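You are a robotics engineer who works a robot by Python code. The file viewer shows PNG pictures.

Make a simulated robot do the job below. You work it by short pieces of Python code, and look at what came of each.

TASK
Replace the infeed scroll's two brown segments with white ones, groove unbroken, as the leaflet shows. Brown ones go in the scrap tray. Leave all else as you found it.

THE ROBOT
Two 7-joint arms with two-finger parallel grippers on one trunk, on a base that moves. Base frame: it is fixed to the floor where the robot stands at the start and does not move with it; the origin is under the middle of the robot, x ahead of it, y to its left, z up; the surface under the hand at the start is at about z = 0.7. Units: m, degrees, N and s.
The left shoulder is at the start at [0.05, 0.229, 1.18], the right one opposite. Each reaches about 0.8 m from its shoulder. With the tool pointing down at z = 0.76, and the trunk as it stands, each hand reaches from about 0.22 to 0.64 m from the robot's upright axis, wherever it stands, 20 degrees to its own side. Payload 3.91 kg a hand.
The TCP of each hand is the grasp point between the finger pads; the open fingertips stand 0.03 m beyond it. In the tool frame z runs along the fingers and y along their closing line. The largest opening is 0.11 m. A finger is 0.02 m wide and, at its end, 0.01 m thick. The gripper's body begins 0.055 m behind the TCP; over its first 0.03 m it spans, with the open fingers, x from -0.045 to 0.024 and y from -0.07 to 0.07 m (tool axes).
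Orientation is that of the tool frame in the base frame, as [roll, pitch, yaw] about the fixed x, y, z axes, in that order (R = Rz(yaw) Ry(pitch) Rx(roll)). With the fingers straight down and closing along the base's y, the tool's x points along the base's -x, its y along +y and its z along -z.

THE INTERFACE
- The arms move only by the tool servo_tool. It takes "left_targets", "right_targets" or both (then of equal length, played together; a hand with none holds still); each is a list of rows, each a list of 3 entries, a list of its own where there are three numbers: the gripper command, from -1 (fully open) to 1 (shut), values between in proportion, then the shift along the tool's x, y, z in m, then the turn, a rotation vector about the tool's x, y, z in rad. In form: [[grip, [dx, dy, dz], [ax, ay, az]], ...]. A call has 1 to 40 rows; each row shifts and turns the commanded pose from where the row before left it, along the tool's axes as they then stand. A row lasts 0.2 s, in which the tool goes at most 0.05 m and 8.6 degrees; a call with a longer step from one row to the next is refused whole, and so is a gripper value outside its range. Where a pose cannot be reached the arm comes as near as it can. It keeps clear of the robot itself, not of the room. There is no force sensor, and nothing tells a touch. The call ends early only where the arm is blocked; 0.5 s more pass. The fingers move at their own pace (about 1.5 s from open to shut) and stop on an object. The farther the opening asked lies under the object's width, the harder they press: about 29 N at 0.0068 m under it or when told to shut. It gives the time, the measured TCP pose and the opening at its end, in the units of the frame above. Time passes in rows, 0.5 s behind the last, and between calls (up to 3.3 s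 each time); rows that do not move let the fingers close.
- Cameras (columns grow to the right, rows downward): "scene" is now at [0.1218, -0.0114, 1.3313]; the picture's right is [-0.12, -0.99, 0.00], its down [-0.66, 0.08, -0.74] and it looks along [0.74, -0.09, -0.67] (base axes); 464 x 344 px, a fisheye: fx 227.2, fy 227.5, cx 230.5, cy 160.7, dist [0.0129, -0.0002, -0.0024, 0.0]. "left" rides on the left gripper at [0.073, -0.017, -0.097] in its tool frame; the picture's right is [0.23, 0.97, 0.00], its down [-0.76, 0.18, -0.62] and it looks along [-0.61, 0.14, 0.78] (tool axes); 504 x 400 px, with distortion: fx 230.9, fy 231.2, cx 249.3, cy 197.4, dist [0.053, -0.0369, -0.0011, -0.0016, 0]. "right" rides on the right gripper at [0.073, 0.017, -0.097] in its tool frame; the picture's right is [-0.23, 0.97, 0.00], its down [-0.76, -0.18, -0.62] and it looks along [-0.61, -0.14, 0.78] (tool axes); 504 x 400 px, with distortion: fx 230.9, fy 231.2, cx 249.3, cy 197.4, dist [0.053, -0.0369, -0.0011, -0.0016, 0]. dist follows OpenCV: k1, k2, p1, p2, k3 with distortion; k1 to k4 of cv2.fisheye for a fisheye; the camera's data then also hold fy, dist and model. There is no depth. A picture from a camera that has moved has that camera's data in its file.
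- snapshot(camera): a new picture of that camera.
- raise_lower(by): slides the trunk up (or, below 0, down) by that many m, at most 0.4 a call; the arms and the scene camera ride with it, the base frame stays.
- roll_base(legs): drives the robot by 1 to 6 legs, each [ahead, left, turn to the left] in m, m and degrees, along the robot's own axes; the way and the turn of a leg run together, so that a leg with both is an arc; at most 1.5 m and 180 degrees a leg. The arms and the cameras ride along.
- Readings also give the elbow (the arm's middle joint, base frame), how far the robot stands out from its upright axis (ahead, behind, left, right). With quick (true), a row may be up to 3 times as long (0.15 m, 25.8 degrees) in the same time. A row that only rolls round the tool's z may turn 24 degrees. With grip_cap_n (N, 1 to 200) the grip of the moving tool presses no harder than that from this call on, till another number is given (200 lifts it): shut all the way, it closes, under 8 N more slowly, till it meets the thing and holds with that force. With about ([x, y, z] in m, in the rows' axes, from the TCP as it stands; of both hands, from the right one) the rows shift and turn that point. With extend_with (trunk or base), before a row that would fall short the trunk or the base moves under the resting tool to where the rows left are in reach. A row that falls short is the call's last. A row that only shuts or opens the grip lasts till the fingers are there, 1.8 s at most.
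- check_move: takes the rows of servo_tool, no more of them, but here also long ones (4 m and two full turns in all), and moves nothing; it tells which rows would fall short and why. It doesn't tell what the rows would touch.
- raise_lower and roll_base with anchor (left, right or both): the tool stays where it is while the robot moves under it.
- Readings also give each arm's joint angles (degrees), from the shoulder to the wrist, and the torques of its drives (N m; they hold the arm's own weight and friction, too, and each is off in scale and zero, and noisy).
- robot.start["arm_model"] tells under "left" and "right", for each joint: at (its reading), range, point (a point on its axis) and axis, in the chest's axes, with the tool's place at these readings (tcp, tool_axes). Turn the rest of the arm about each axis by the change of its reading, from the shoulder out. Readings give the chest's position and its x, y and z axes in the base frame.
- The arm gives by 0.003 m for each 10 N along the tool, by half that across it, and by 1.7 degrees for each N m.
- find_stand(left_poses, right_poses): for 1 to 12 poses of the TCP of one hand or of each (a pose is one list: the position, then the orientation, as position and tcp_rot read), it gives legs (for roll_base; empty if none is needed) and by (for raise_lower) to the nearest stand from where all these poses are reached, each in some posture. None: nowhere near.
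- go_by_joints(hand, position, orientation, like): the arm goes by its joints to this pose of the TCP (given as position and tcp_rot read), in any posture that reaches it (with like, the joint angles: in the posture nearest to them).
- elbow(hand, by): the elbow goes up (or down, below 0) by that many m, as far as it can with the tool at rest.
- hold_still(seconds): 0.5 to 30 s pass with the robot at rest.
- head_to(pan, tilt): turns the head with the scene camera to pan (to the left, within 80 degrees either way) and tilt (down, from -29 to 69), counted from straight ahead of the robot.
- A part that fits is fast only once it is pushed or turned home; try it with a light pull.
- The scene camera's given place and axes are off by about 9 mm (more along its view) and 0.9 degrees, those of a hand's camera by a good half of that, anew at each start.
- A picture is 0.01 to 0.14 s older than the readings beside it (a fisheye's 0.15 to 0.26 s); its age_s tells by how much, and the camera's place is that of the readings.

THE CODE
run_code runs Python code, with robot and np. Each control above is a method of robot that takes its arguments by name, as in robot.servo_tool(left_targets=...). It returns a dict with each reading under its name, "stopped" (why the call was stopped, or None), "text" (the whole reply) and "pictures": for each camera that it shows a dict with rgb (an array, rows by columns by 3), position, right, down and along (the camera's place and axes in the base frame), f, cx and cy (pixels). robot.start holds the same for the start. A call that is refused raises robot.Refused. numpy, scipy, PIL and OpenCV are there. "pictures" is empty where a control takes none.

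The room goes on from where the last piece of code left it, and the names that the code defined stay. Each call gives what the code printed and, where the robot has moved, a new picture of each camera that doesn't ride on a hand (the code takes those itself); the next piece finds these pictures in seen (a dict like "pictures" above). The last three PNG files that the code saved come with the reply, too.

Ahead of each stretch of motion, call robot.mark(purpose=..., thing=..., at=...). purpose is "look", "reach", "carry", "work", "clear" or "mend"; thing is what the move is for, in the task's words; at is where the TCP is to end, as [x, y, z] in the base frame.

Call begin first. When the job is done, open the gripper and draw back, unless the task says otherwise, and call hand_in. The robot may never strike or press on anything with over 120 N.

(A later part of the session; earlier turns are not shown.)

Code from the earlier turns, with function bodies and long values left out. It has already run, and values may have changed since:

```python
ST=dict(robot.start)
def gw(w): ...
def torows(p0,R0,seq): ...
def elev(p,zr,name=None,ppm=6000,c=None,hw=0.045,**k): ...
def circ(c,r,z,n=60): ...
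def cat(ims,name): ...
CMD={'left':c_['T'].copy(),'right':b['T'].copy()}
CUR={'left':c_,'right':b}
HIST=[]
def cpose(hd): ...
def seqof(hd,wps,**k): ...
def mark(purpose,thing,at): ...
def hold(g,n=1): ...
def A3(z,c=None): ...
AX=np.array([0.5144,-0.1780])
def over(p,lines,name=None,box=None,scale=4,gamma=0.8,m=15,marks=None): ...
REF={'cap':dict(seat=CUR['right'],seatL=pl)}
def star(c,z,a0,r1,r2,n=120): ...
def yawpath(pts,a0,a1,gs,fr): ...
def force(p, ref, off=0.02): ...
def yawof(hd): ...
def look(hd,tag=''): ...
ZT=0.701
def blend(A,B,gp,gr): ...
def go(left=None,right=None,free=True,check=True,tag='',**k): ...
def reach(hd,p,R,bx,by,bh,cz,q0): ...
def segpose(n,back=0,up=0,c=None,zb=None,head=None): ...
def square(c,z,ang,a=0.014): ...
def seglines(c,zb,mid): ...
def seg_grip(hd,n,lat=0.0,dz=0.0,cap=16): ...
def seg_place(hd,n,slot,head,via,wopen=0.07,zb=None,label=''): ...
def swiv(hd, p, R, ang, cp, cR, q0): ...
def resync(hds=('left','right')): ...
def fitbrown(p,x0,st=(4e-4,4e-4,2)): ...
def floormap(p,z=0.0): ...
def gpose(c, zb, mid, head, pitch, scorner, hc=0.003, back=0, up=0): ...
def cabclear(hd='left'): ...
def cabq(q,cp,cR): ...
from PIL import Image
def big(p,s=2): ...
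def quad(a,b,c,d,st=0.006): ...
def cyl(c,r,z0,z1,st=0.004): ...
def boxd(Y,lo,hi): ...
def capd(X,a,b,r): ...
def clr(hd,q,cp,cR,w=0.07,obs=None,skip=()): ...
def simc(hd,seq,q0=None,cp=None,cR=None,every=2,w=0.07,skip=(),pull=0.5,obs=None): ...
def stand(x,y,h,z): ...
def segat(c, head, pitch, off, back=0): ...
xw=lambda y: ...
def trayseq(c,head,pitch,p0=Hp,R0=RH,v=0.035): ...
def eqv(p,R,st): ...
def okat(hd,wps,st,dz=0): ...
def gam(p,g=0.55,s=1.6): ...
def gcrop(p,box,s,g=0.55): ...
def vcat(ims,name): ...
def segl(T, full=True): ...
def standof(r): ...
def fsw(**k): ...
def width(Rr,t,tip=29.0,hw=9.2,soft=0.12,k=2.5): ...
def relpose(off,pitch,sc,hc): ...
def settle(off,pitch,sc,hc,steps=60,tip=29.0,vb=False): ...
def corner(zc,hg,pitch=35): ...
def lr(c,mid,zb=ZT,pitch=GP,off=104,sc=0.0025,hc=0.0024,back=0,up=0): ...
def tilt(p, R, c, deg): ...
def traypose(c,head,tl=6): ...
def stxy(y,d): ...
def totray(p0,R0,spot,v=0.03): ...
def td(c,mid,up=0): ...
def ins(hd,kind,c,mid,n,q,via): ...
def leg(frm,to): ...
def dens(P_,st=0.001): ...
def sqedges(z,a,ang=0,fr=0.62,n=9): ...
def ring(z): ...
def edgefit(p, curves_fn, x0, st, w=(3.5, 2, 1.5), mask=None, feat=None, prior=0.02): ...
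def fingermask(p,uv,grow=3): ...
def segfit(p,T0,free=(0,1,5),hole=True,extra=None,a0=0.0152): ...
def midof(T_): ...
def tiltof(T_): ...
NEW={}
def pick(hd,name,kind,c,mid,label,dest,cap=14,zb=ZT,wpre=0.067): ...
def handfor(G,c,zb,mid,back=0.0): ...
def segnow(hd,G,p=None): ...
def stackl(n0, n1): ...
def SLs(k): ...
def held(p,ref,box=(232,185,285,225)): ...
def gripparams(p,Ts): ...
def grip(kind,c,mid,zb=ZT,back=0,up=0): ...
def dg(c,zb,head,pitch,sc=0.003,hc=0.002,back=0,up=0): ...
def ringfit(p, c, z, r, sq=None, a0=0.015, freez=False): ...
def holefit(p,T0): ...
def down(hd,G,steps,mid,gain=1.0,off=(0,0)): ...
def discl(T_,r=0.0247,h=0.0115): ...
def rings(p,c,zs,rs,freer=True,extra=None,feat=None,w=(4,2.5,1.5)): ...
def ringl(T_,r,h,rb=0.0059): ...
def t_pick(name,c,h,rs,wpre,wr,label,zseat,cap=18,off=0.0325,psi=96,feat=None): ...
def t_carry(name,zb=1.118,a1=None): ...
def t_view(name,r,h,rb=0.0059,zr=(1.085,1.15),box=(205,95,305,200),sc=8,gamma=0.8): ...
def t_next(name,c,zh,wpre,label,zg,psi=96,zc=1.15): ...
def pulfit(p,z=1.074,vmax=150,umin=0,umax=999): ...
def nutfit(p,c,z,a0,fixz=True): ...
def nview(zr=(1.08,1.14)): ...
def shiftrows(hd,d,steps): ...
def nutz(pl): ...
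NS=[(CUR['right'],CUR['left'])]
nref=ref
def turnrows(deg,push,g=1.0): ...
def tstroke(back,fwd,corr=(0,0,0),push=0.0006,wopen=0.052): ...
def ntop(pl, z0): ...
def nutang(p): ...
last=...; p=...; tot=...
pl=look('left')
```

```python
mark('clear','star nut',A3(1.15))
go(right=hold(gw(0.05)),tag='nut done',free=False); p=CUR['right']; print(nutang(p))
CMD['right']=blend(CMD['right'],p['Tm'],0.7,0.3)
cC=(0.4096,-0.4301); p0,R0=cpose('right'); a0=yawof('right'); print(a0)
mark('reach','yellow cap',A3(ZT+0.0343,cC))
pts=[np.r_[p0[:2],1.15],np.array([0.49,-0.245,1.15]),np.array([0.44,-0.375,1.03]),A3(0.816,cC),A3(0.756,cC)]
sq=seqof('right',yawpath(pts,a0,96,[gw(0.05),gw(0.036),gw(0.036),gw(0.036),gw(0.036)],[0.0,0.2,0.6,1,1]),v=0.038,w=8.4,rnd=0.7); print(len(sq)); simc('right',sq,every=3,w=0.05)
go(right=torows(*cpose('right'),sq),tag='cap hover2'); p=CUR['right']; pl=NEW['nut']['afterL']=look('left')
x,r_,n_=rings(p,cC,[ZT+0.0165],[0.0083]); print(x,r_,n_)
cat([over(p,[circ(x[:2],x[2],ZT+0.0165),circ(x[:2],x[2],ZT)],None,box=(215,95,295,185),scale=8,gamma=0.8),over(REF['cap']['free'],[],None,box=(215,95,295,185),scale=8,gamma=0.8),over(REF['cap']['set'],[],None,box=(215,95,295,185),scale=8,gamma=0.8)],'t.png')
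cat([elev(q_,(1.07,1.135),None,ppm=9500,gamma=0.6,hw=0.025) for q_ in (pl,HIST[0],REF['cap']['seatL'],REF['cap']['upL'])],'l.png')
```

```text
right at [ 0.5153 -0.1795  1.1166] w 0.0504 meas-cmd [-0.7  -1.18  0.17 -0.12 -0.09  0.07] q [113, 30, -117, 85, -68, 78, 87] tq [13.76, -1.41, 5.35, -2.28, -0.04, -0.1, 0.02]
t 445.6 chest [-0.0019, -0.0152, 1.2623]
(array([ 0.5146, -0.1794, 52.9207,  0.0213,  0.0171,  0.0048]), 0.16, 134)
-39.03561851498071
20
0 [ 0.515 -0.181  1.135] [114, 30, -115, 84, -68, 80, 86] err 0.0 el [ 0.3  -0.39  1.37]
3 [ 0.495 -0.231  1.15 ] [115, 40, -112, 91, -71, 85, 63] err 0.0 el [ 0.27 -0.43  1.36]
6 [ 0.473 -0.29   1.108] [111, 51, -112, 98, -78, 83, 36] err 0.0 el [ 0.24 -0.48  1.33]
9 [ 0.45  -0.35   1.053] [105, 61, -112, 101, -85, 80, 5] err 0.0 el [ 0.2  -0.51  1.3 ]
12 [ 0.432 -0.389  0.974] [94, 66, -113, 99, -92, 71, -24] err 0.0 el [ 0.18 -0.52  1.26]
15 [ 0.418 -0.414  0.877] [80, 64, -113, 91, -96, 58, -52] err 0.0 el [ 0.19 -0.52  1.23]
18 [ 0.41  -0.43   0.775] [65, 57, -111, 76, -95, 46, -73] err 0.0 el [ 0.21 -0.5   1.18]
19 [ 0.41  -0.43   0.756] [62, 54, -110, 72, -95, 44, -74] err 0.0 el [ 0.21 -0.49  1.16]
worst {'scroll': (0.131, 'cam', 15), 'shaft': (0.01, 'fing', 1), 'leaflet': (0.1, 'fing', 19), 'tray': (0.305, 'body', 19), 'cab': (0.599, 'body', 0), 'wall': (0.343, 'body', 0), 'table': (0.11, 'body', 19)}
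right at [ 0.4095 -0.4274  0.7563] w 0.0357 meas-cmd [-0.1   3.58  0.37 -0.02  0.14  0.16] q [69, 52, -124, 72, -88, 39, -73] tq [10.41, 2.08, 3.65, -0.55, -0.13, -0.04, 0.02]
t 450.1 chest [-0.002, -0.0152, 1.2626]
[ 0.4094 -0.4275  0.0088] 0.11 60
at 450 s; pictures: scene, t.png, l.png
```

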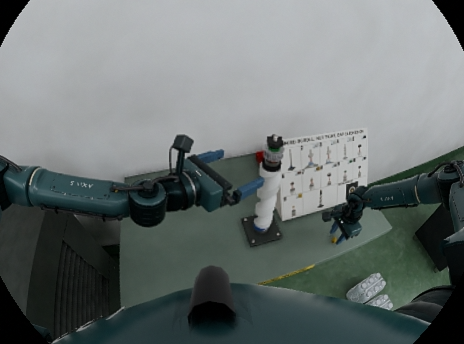

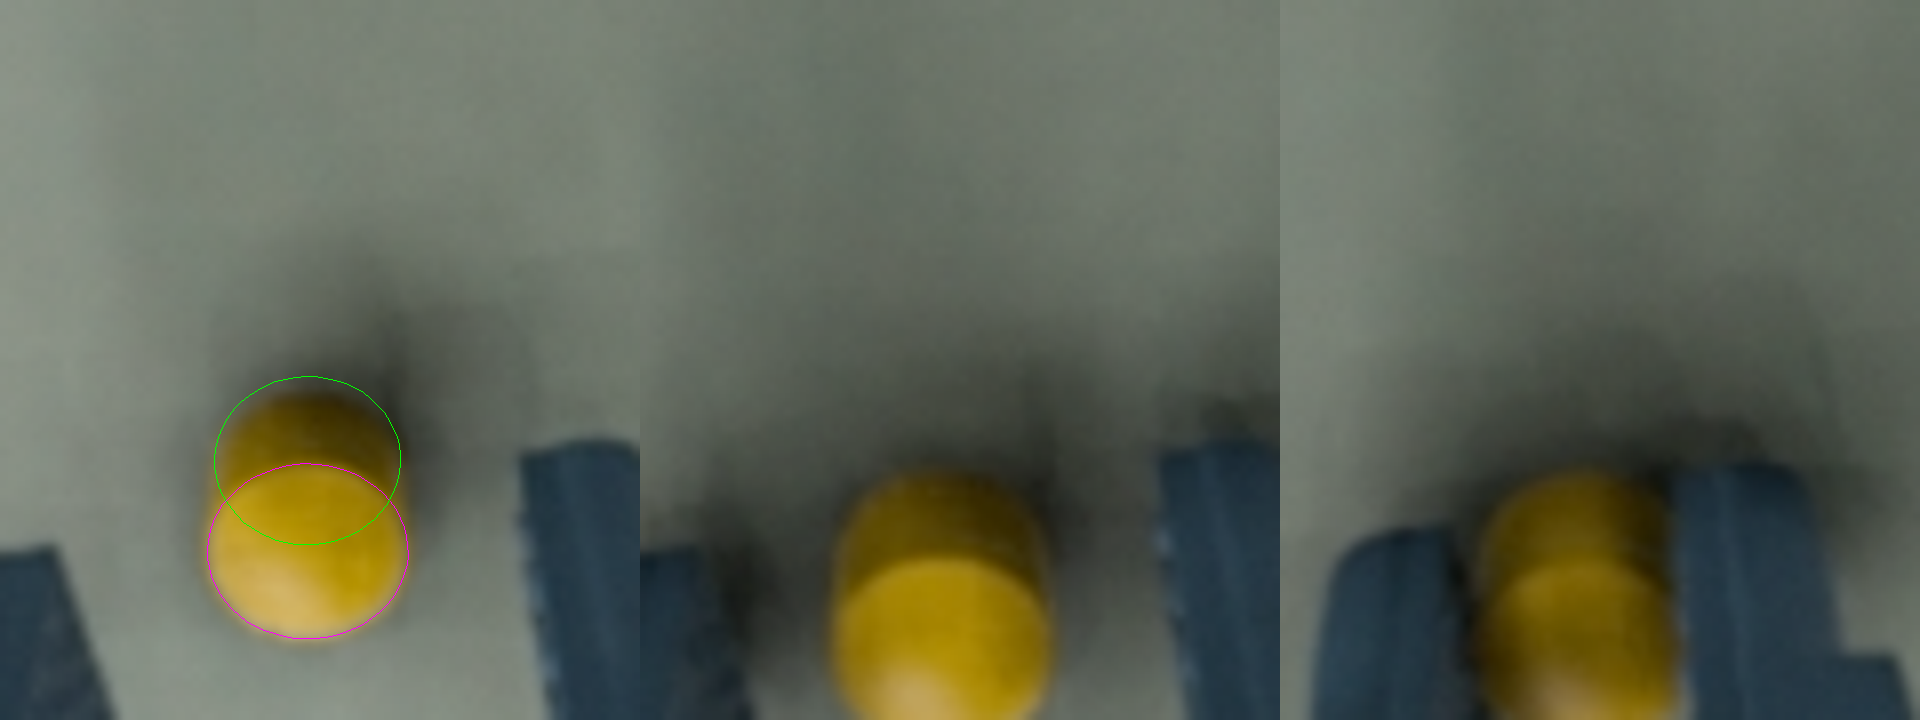

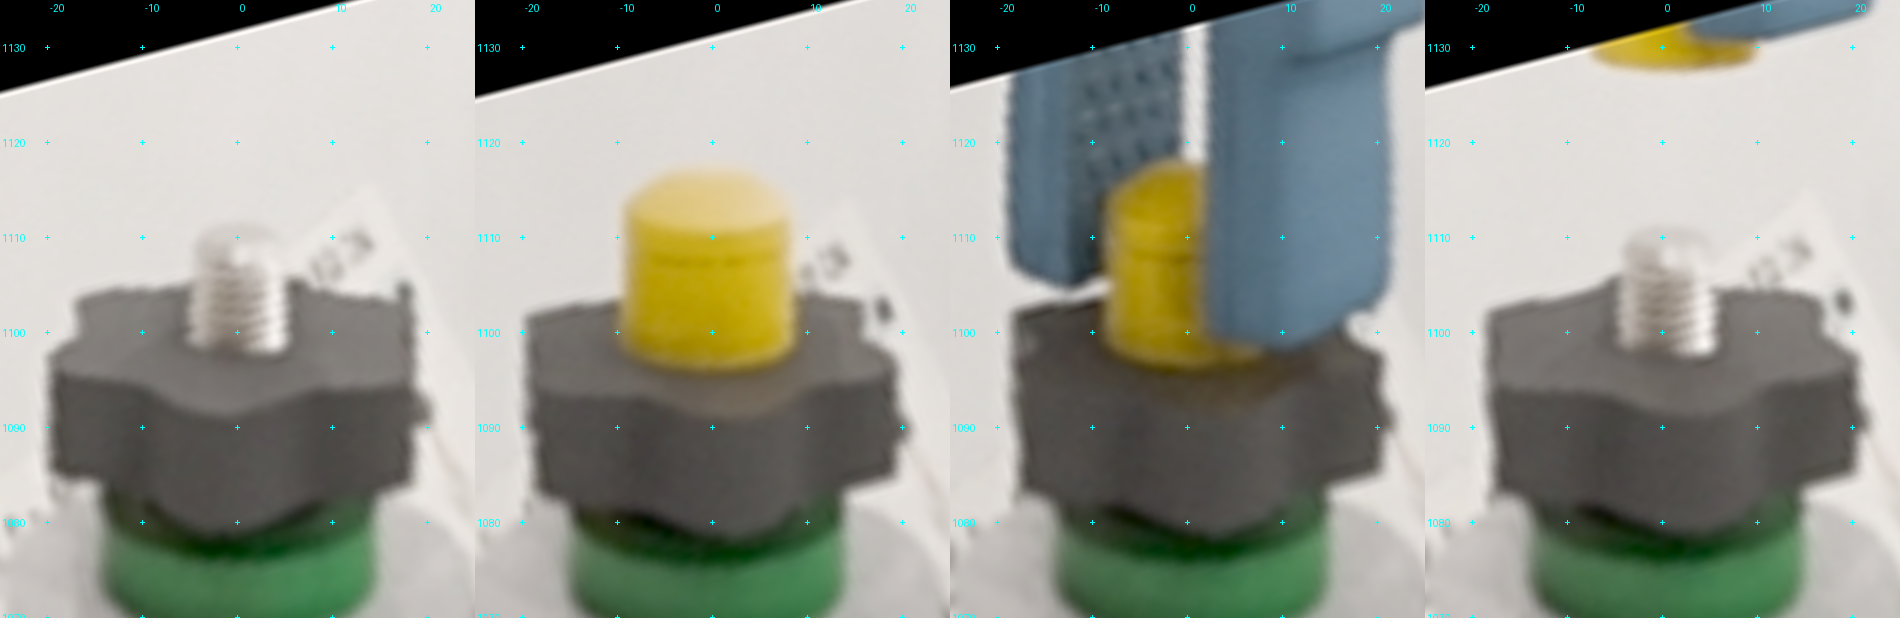

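```python
yel=lambda f:(f[...,0]+f[...,1])/2-0.5*f[...,2]
x,r_,n_=rings(p,(0.4094,-0.4288),[ZT+0.0142],[0.0088]); print(x,r_,n_)
G=t_pick('cap',x[:2],0.0142,[0.0088],0.036,(0.015,0.0185),'yellow cap',1.0998,cap=200,off=0.0338)
p=CUR['right']; T_=p['T']@G
cat([over(p,[circ(T_[:2,3],0.0088,ZT+0.0142),circ(T_[:2,3],0.009,ZT)],None,box=(215,105,295,205),scale=8,gamma=0.8),over(REF['cap']['seat'],[],None,box=(215,105,295,205),scale=8,gamma=0.8)],'t.png')
```

```text
[ 0.4093 -0.4289  0.0089] 0.11 60
right at [ 0.4093 -0.4289  0.7348] w 0.0165 meas-cmd [ 0.75  0.56  0.33 -0.04  0.1   0.25] q [65, 49, -122, 67, -86, 37, -76] tq [10.17, 2.98, 3.13, -0.32, -0.11, -0.01, 0.03]
t 451.5 chest [-0.002, -0.0151, 1.2626]
in grip [ 0.4099 -0.4281  0.0082] 0.12 20
in hand [ 0.2 -0.  34.1]
at 452 s; pictures: scene, t.png
```

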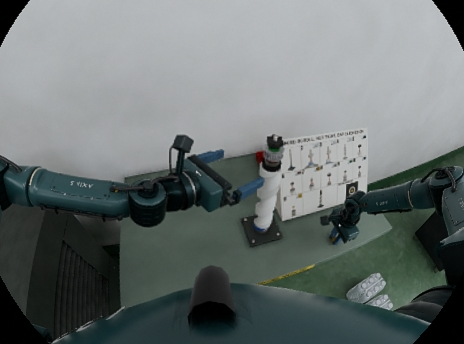

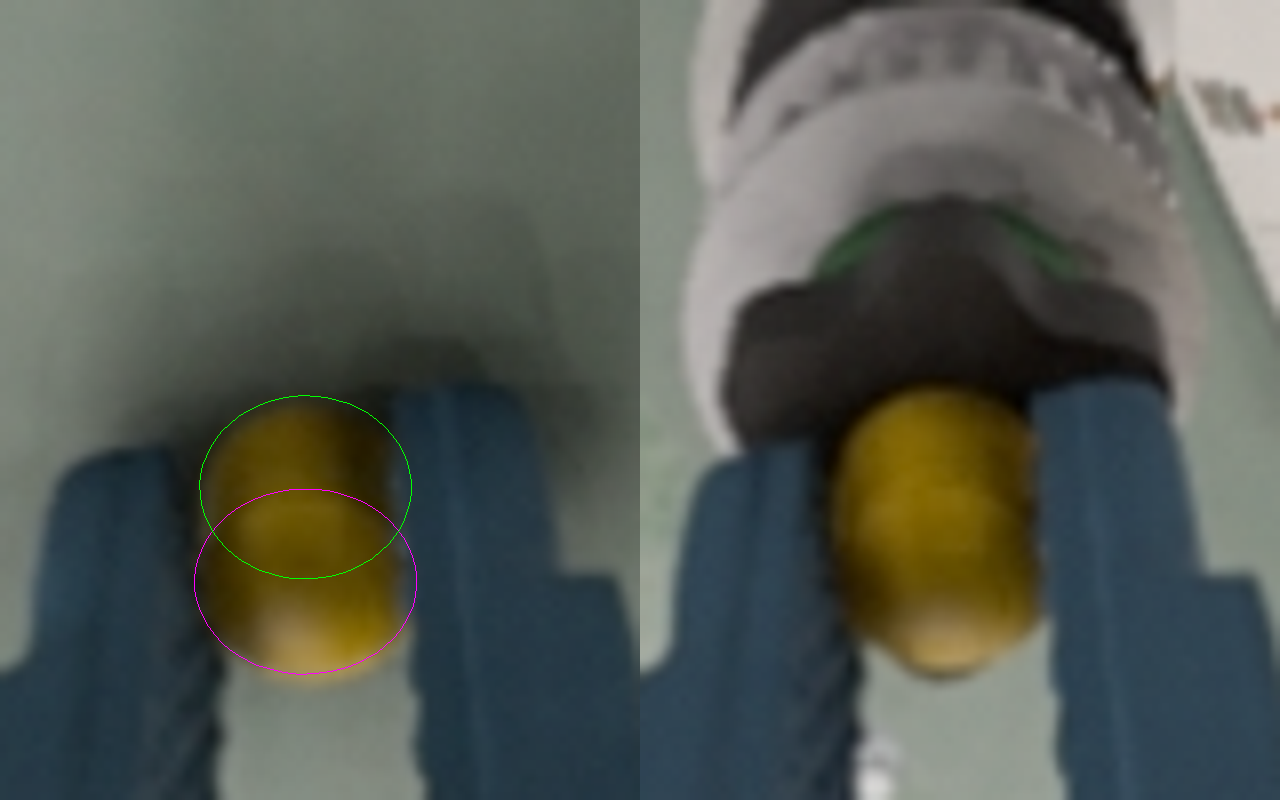

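```python
G=NEW['cap']['G']=G.copy(); G[0,3]=-0.0004; G[2,3]=0.0338
T_=t_carry('cap',zb=1.1165)
def cview(zr=(1.085,1.135)):
    p,pl=CUR['right'],CUR['left']; T_=p['T']@NEW['cap']['G']; c=T_[:2,3]; z=T_[2,3]
    L_=[circ(c,0.0086,z+0.0142),circ(c,0.009,z),circ(c,0.005,z)]; S_=[circ(AX,0.004,1.110),star(AX,1.0995,52.9,0.0212,0.017),circ(AX,0.005,1.0995)]
    cat([over(p,L_+S_,None,box=(205,100,305,200),scale=8,gamma=0.7),elev(pl,zr,None,ppm=16000,gamma=0.8,hw=0.03,lines=L_[:2]+S_)],'l.png')
cview(); p=CUR['right']; print('nut',nutfit(p,AX,1.0995,52.9),'pulley',pulfit(p),'cap',(p['T']@G)[:3,3])
```

```text
16 [ 0.514 -0.178  1.15 ] [105, 32, -99, 84, -77, 91, -46] err 0.0 el [ 0.31 -0.4   1.33]
worst {'scroll': (0.129, 'cam', 3), 'shaft': (0.01, 'fing', 16), 'leaflet': (0.113, 'body', 0), 'tray': (0.304, 'body', 0), 'cab': (0.599, 'cam', 16), 'wall': (0.342, 'body', 16), 'table': (0.107, 'body', 0)}
right at [ 0.5139 -0.1775  1.1504] w 0.0165 meas-cmd [-0.69  0.05  0.14  0.06 -0.02 -0.09] q [110, 31, -106, 84, -72, 86, -47] tq [13.03, -1.58, 6.0, -2.17, -0.07, -0.09, -0.01]
t 455.4 chest [-0.001, -0.016, 1.2637]
segment at [ 0.5138 -0.1779  1.1166] off axis mm [-0.6  0.1] mid -0.1 tilt [-0. -0.]
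nut (array([ 0.5143, -0.1785, 52.6041,  0.021 ,  0.0169,  0.0053]), 0.13, 82) pulley (array([ 0.5144, -0.1783,  0.025 ]), 0.21, 35) cap [ 0.5137 -0.1779  1.1166]
at 455 s; pictures: scene, l.png
```

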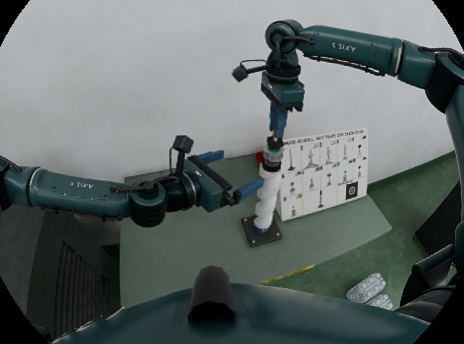

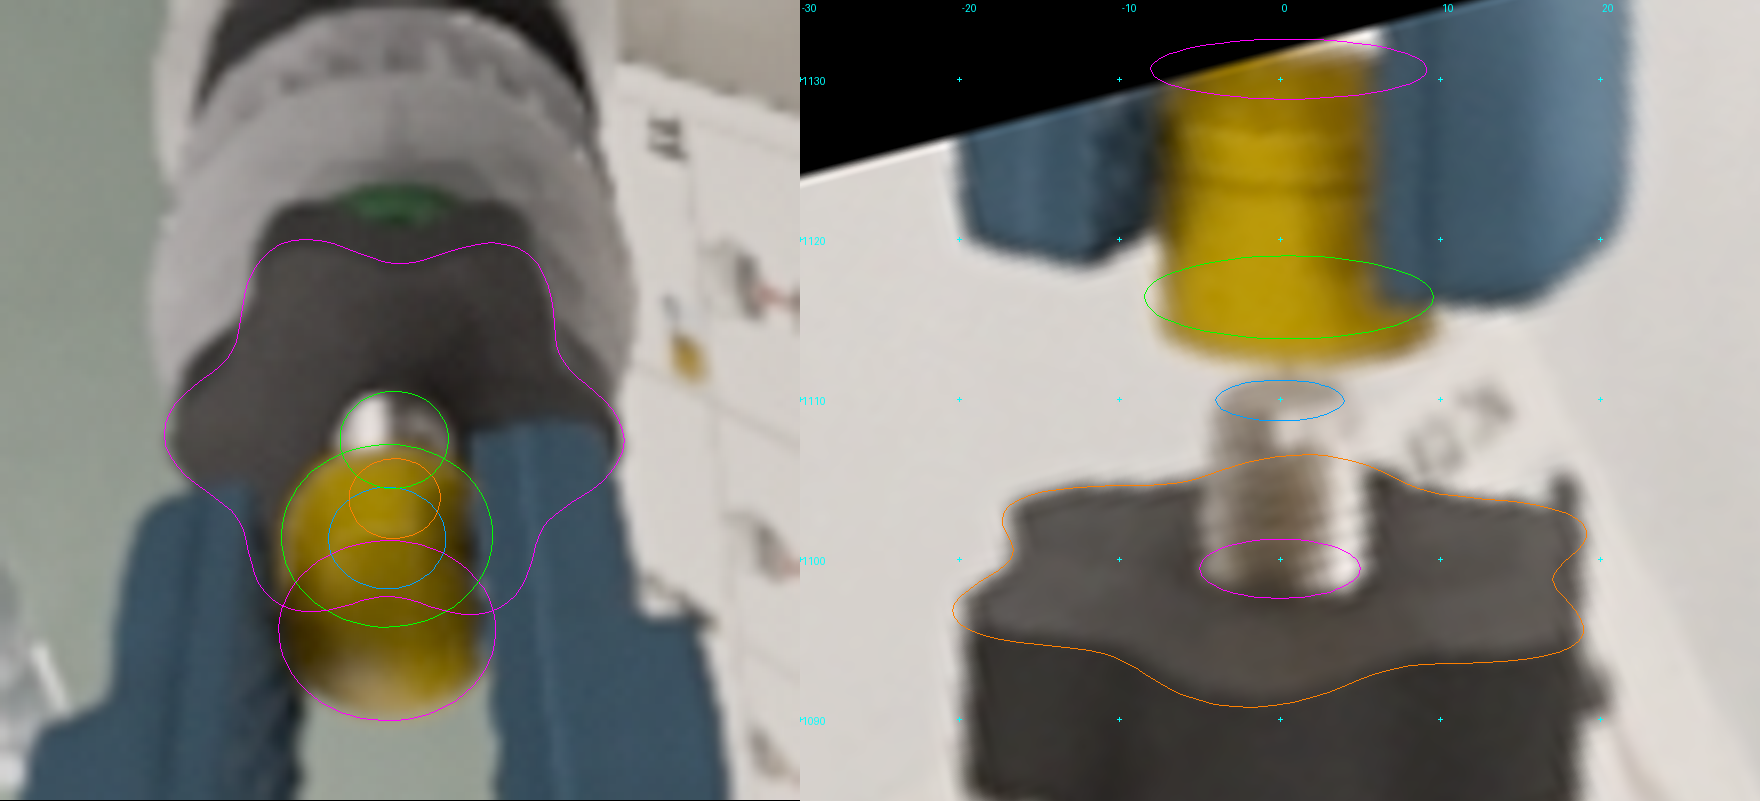

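```python
cref=CUR['right']
go(right=shiftrows('right',(0.0006,0.0003),[0.0015,0.002,0.0025,0.003,0.003]),tag='cap on',free=False); p=CUR['right']; pl=look('left'); T_=segnow('right',G)
print(force(p,cref)); cview(); CS=[(p,pl)]
```

```text
right at [ 0.5145 -0.1772  1.1384] w 0.0165 meas-cmd [ 0.15 -1.2  -0.96  0.06  0.03  0.07] q [110, 31, -108, 84, -72, 84, -47] tq [13.03, -0.87, 5.32, -2.39, -0.31, 0.05, 0.0]
t 457.0 chest [-0.0015, -0.0149, 1.2617]
segment at [ 0.5146 -0.1784  1.104 ] off axis mm [ 0.2 -0.4] mid 0.0 tilt [ 0. -0.]
[ 0.4 -1.3 -0.5]
at 457 s; pictures: scene, l.png
```

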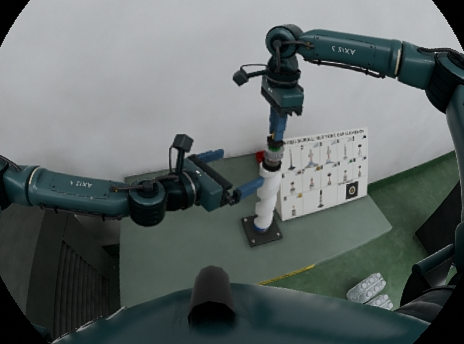

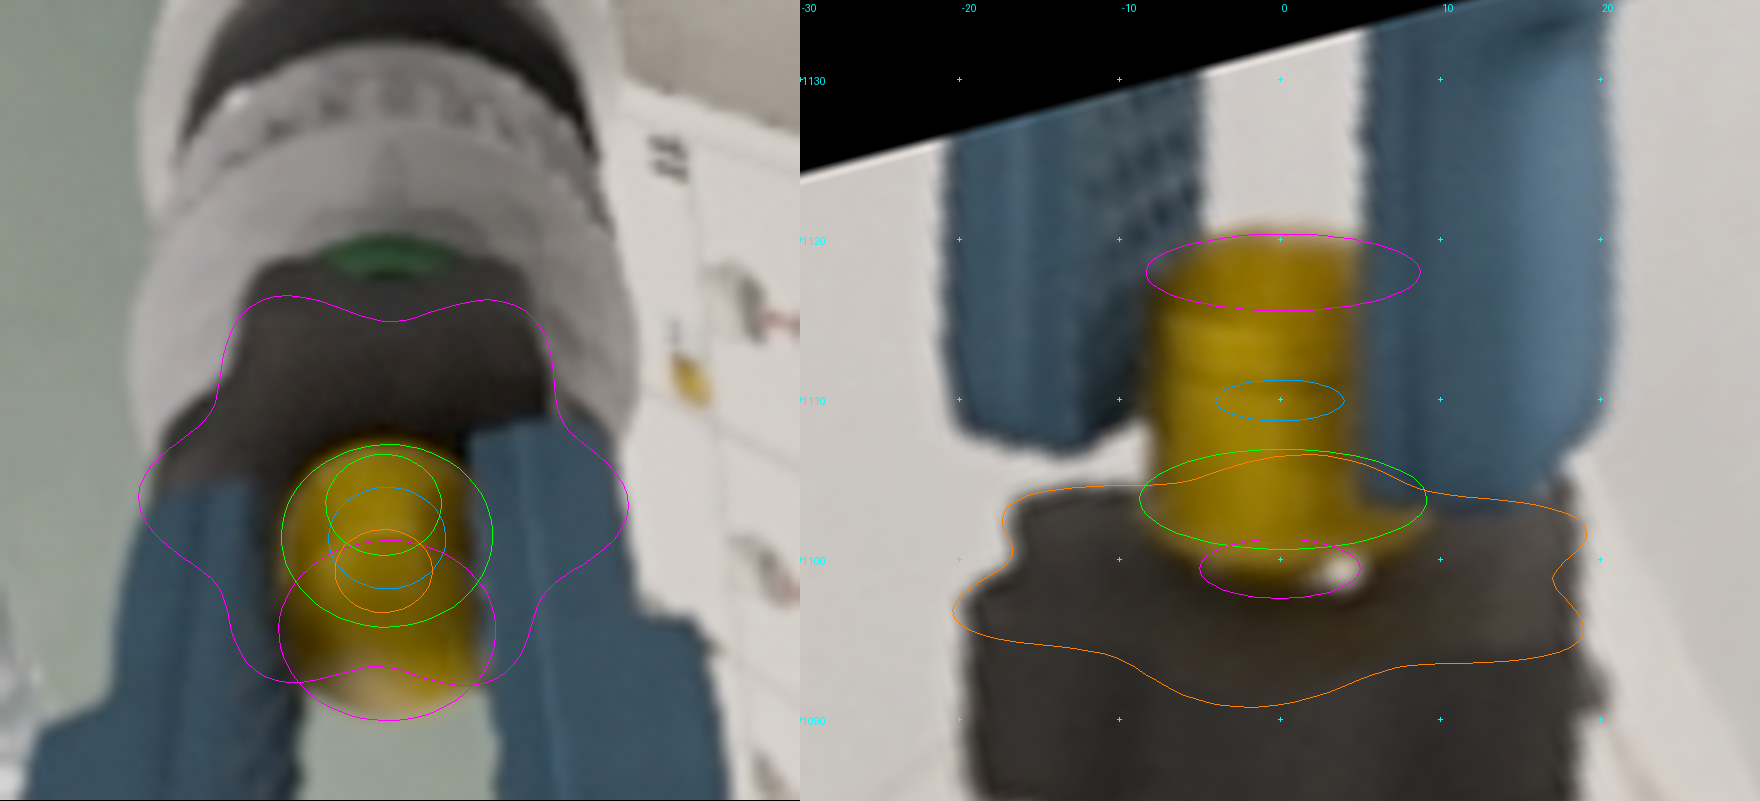

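```python
cref=CUR['right']; mark('work','yellow cap',A3(1.1338))
go(right=shiftrows('right',(0.0,0.0002),[0.003,0.0025,0.002]),tag='cap press',free=False); p=CUR['right']; pl=look('left'); CS.append((p,pl))
print(force(p,cref),p['T'][:3,3])
cat([elev(q_,(1.085,1.128),None,ppm=13000,gamma=0.7,hw=0.023) for q_ in (CS[0][1],pl,REF['cap']['seatL'])],'l.png')
cat([over(q_,[],None,box=(215,105,295,205),scale=7,gamma=0.7) for q_ in (CS[0][0],p,REF['cap']['seat'])],'t.png')
```

```text
right at [ 0.5145 -0.177   1.1309] w 0.0165 meas-cmd [ 0.41 -0.37  3.91  0.09 -0.09 -0.04] q [110, 31, -108, 84, -72, 84, -47] tq [8.5, -1.02, 2.8, -1.21, -0.36, -0.03, 0.01]
t 458.0 chest [-0.002, -0.0152, 1.2606]
[ 0.4  0.2 -9.7] [ 0.5149 -0.1774  1.1348]
at 458 s; pictures: scene, l.png, t.png
```

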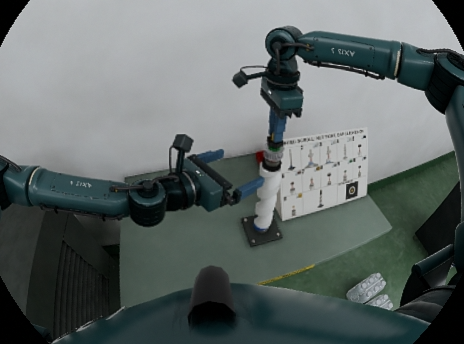

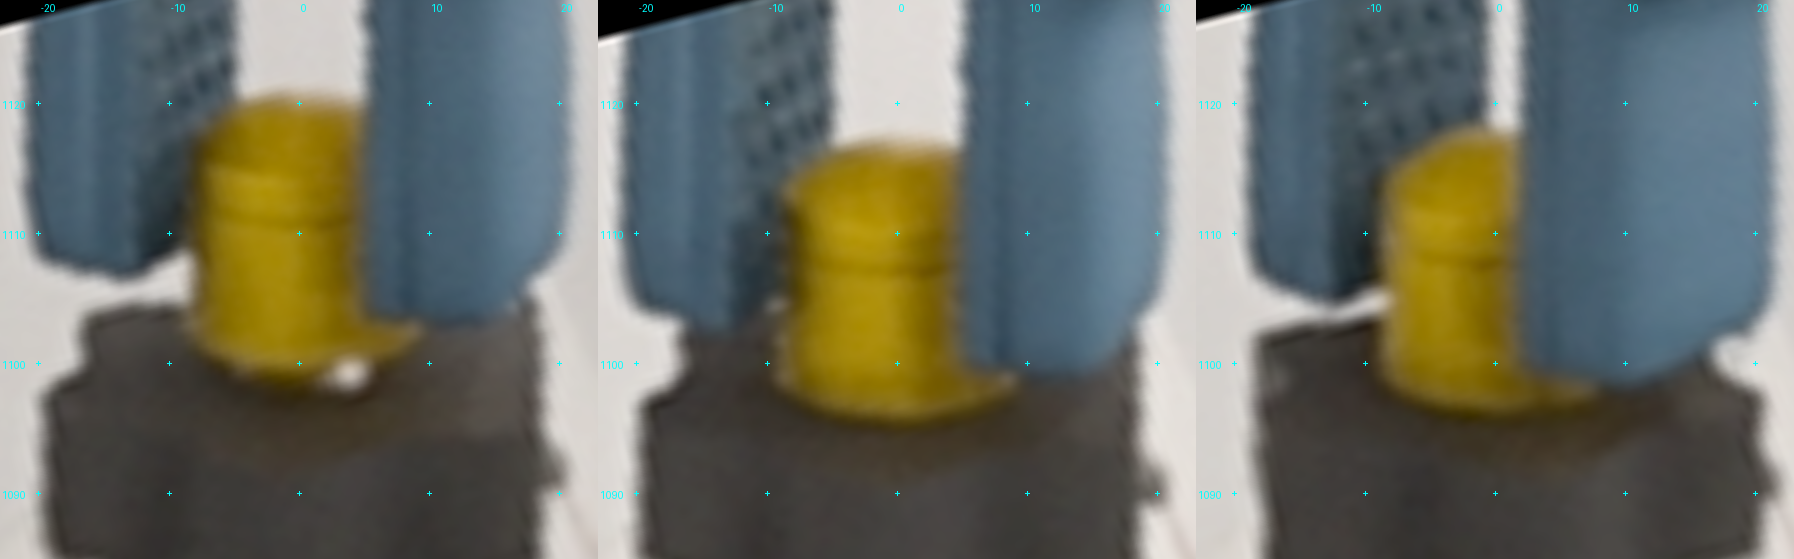

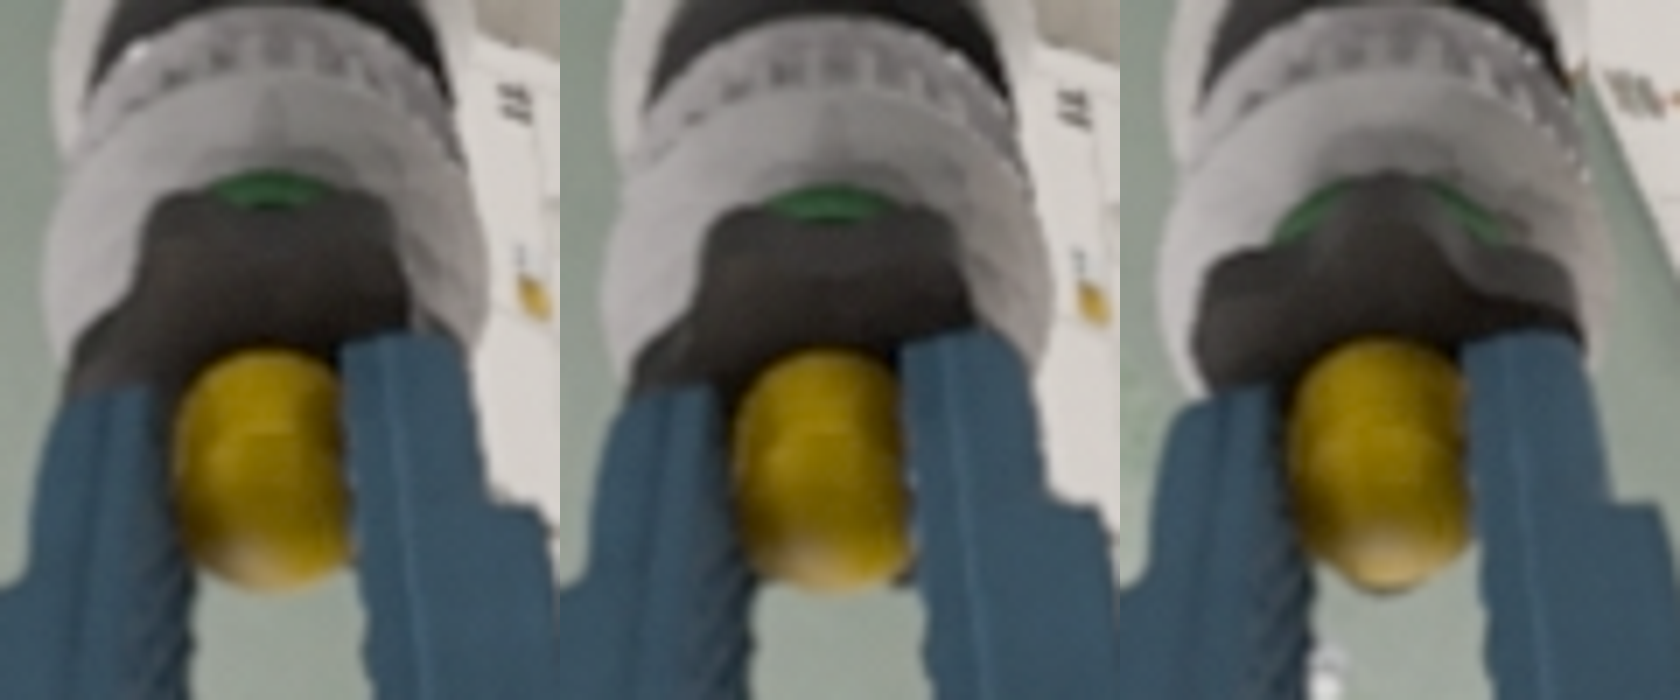

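```python
go(right=shiftrows('right',(0.0,0.0),[0.0015,0.0012,0.0,-0.003,-0.0035,-0.002]),tag='cap pull',free=False); p=CUR['right']; pl=look('left'); CS.append((p,pl))
print(force(p,cref),p['T'][:3,3])
cat([elev(q_,(1.085,1.128),None,ppm=13000,gamma=0.7,hw=0.023) for q_ in (CS[1][1],pl,REF['cap']['seatL'])],'l.png')
```

```text
right at [ 0.5145 -0.177   1.1367] w 0.0165 meas-cmd [ 0.29 -0.36 -1.56  0.1  -0.06 -0.03] q [110, 31, -108, 85, -72, 84, -47] tq [14.57, 0.48, 5.91, -2.2, -0.38, 0.47, -0.03]
t 459.4 chest [-0.002, -0.0137, 1.261]
[-1.1 -1.8  3.4] [ 0.5148 -0.1774  1.1351]
at 459 s; pictures: scene, l.png
```

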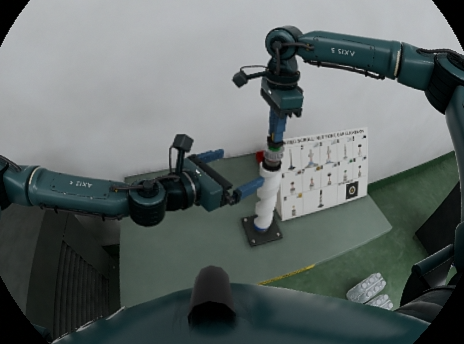

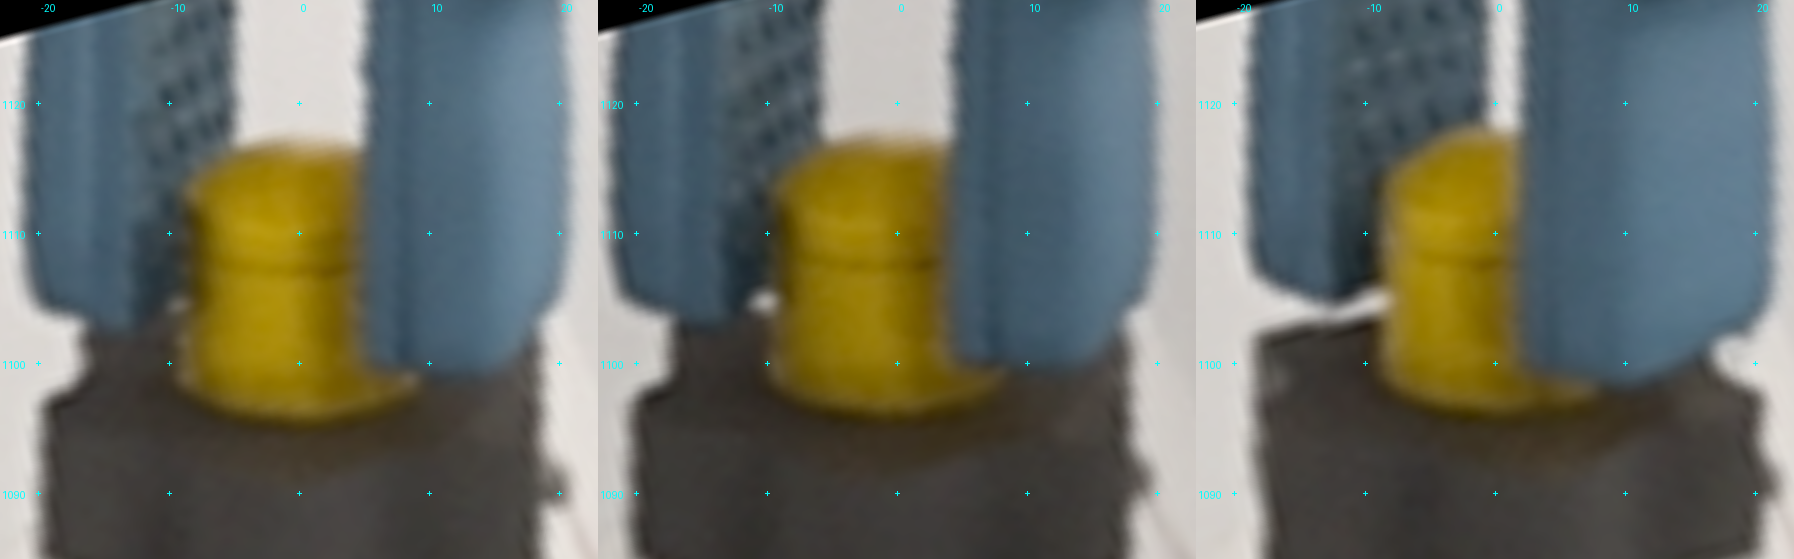

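```python
mark('clear','yellow cap',(0.41,-0.32,1.15))
go(right=shiftrows('right',(0,0),[0.0013])+hold(gw(0.045)),tag='cap free',free=False)
CMD['right']=blend(CMD['right'],CUR['right']['Tm'],0.6,0.3)
p0,R0=cpose('right'); sq=seqof('right',[(np.r_[p0[:2],1.168],R0,gw(0.05)),(np.array([0.475,-0.25,1.168]),R0,gw(0.09)),(np.array([0.41,-0.32,1.15]),R0,-1.0)],v=0.03,w=8.4,rnd=0.7); simc('right',sq,every=0,w=0.11)
pl0,Rl0=cpose('left'); print(pl0)
sl=seqof('left',[(np.array([0.385,0.03,1.075]),Rl0,-1.0)],v=0.018,w=8.4); simc('left',sl,every=0,w=0.11); print(len(sq),len(sl))
go(right=torows(p0,R0,sq),left=torows(pl0,Rl0,sl),tag='end')
pl,pr=CUR['left'],CUR['right']
Image.fromarray(np.hstack([pl['rgb'],pr['rgb']])).resize((1915,760),Image.LANCZOS).save('t.png')
cat([elev(q_,(0.69,1.13),None,ppm=2200,gamma=0.9,hw=0.07) for q_ in (pl,pr,HIST[0],HIST[1])],'l.png')
```

```text
right at [ 0.5145 -0.177   1.1354] w 0.0446 meas-cmd [-0.45 -1.2   0.05  0.11 -0.1  -0.03] q [110, 31, -108, 85, -72, 84, -47] tq [13.31, -1.35, 5.73, -2.2, -0.08, -0.01, -0.03]
t 460.3 chest [-0.0022, -0.014, 1.2613]
8 [ 0.41 -0.32  1.15] [118, 63, -109, 110, -77, 92, -52] err 0.0 el [ 0.18 -0.51  1.33]
worst {'scroll': (0.192, 'fing', 0), 'shaft': (0.042, 'fing', 2), 'leaflet': (0.193, 'fing', 0), 'tray': (0.422, 'fing', 0), 'cab': (0.599, 'cam', 0), 'wall': (0.337, 'fing', 0), 'table': (0.503, 'body', 0)}
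[ 0.442  -0.0635  1.0861]
7 [0.385 0.03  1.075] [76, 58, -108, 135, -23, -27, -87] err 0.0 el [0.23 0.46 1.21]
worst {'scroll': (0.169, 'fing', 0), 'shaft': (0.113, 'fing', 0), 'leaflet': (0.289, 'fing', 0), 'tray': (0.463, 'fing', 0), 'cab': (0.149, 'fore', 7), 'wall': (0.393, 'fing', 0), 'table': (0.345, 'body', 7)}
9 8
left at [0.3818 0.03   1.075 ] w 0.1099 meas-cmd [-3.55 -0.04 -0.01  0.16  0.13  0.08] q [79, 57, -112, 136, -26, -29, -83] tq [8.91, -0.15, 8.11, 1.04, -0.33, -0.13, -0.05]
right at [ 0.4093 -0.32    1.1472] w 0.1099 meas-cmd [-0.73  0.05 -3.11  0.02 -0.33  0.11] q [118, 64, -110, 111, -77, 90, -52] tq [8.51, -3.96, 5.8, -1.64, -0.04, 0.02, -0.05]
t 462.6 chest [-0.0015, -0.0152, 1.2631]
at 463 s; pictures: scene, t.png, l.png
```

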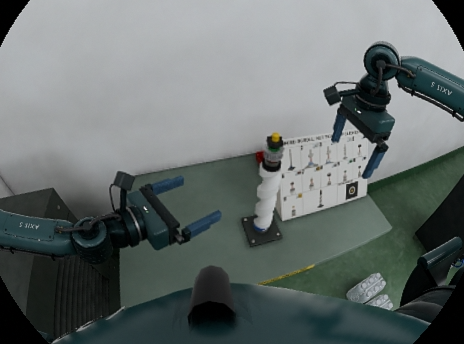

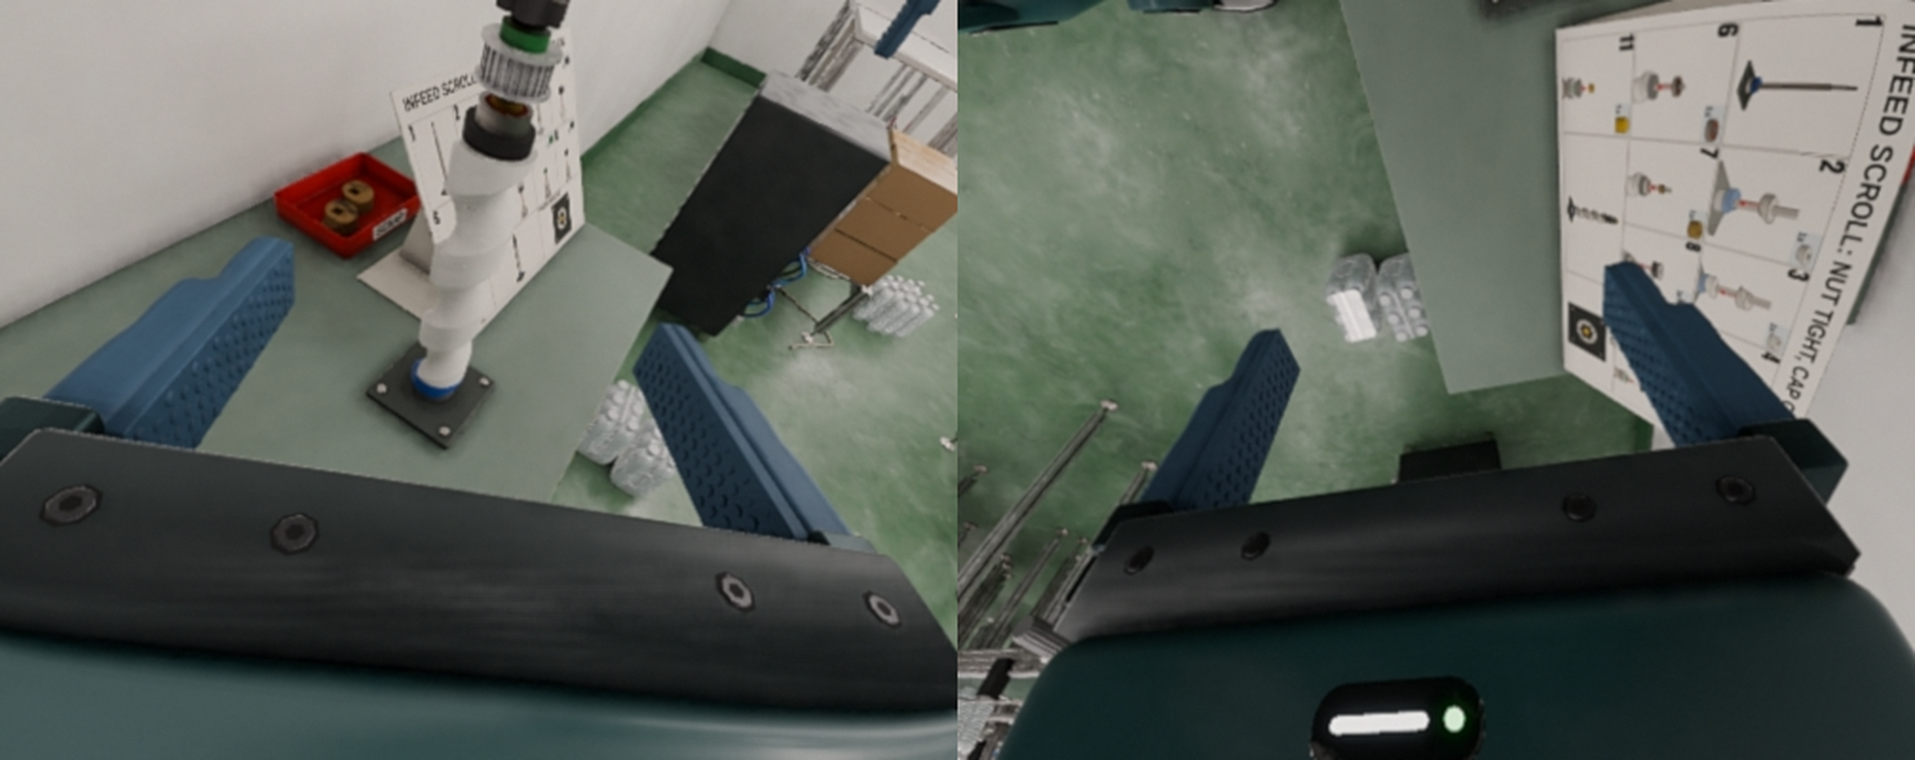

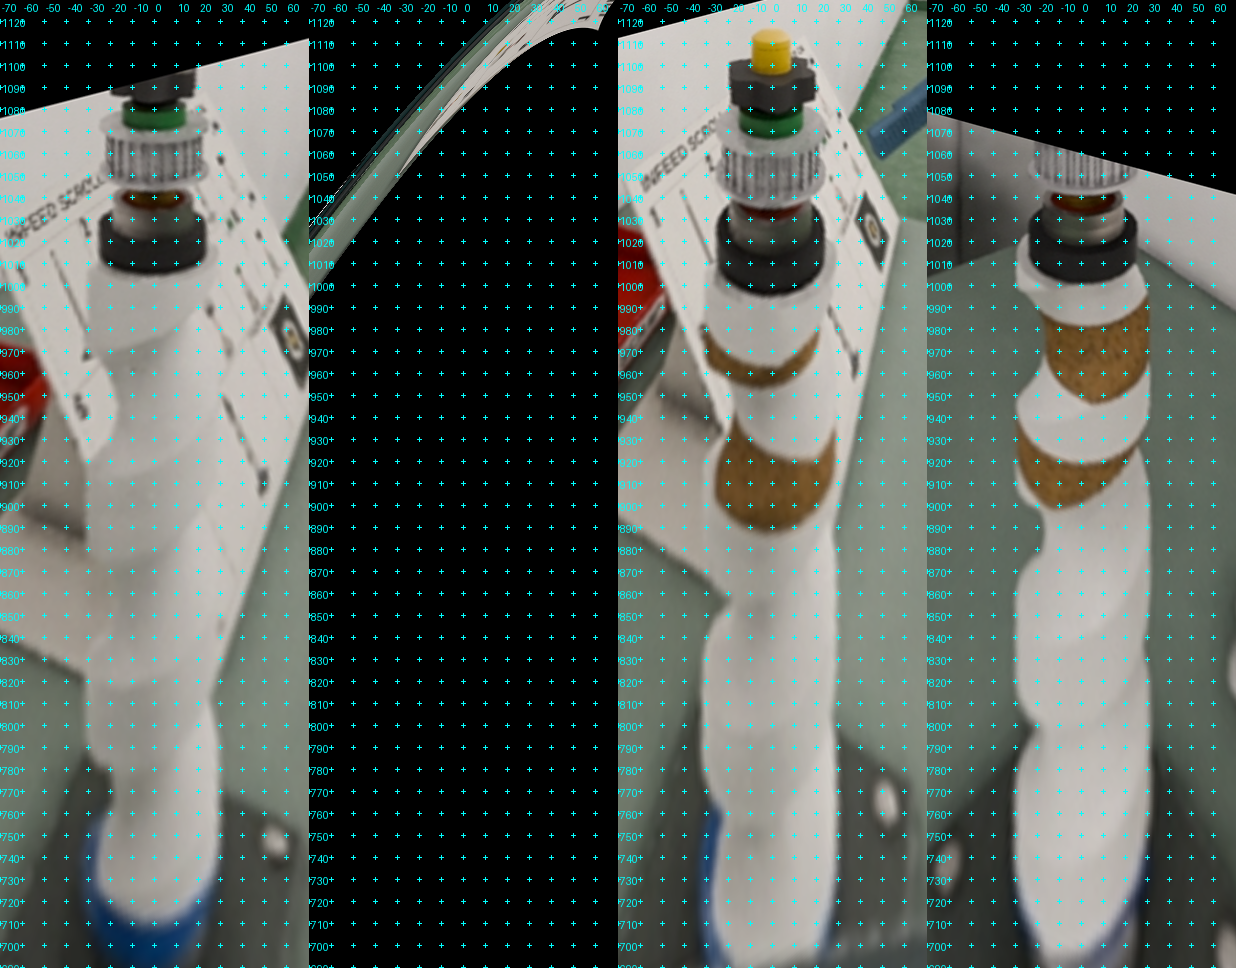

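```python
s1=robot.snapshot(camera='scene')['pictures']['scene']['rgb']
a=Image.fromarray(s1).crop((225,115,385,265)).resize((960,900),Image.LANCZOS)
g=pl['rgb'].astype(np.float32)[0:240,170:330]; g=np.clip((g-110)*2.2,0,255).astype(np.uint8)
b=Image.fromarray(g).resize((600,900),Image.LANCZOS)
im=Image.new('RGB',(1560,900)); im.paste(a,(0,0)); im.paste(b,(960,0)); im.save('t.png')
s0=robot.start['pictures']['scene']['rgb']
Image.fromarray(np.hstack([s0,s1])).resize((1856,688),Image.LANCZOS).save('l.png')
Image.fromarray(np.rot90(pr['rgb'][0:230,300:504],1)).resize((1380,1224),Image.LANCZOS).save('u.png')
print(ST['left_grip_width'],ST['right_grip_width'])
```

```text
0.1099 0.1099
at 463 s; pictures: t.png, l.png, u.png
```

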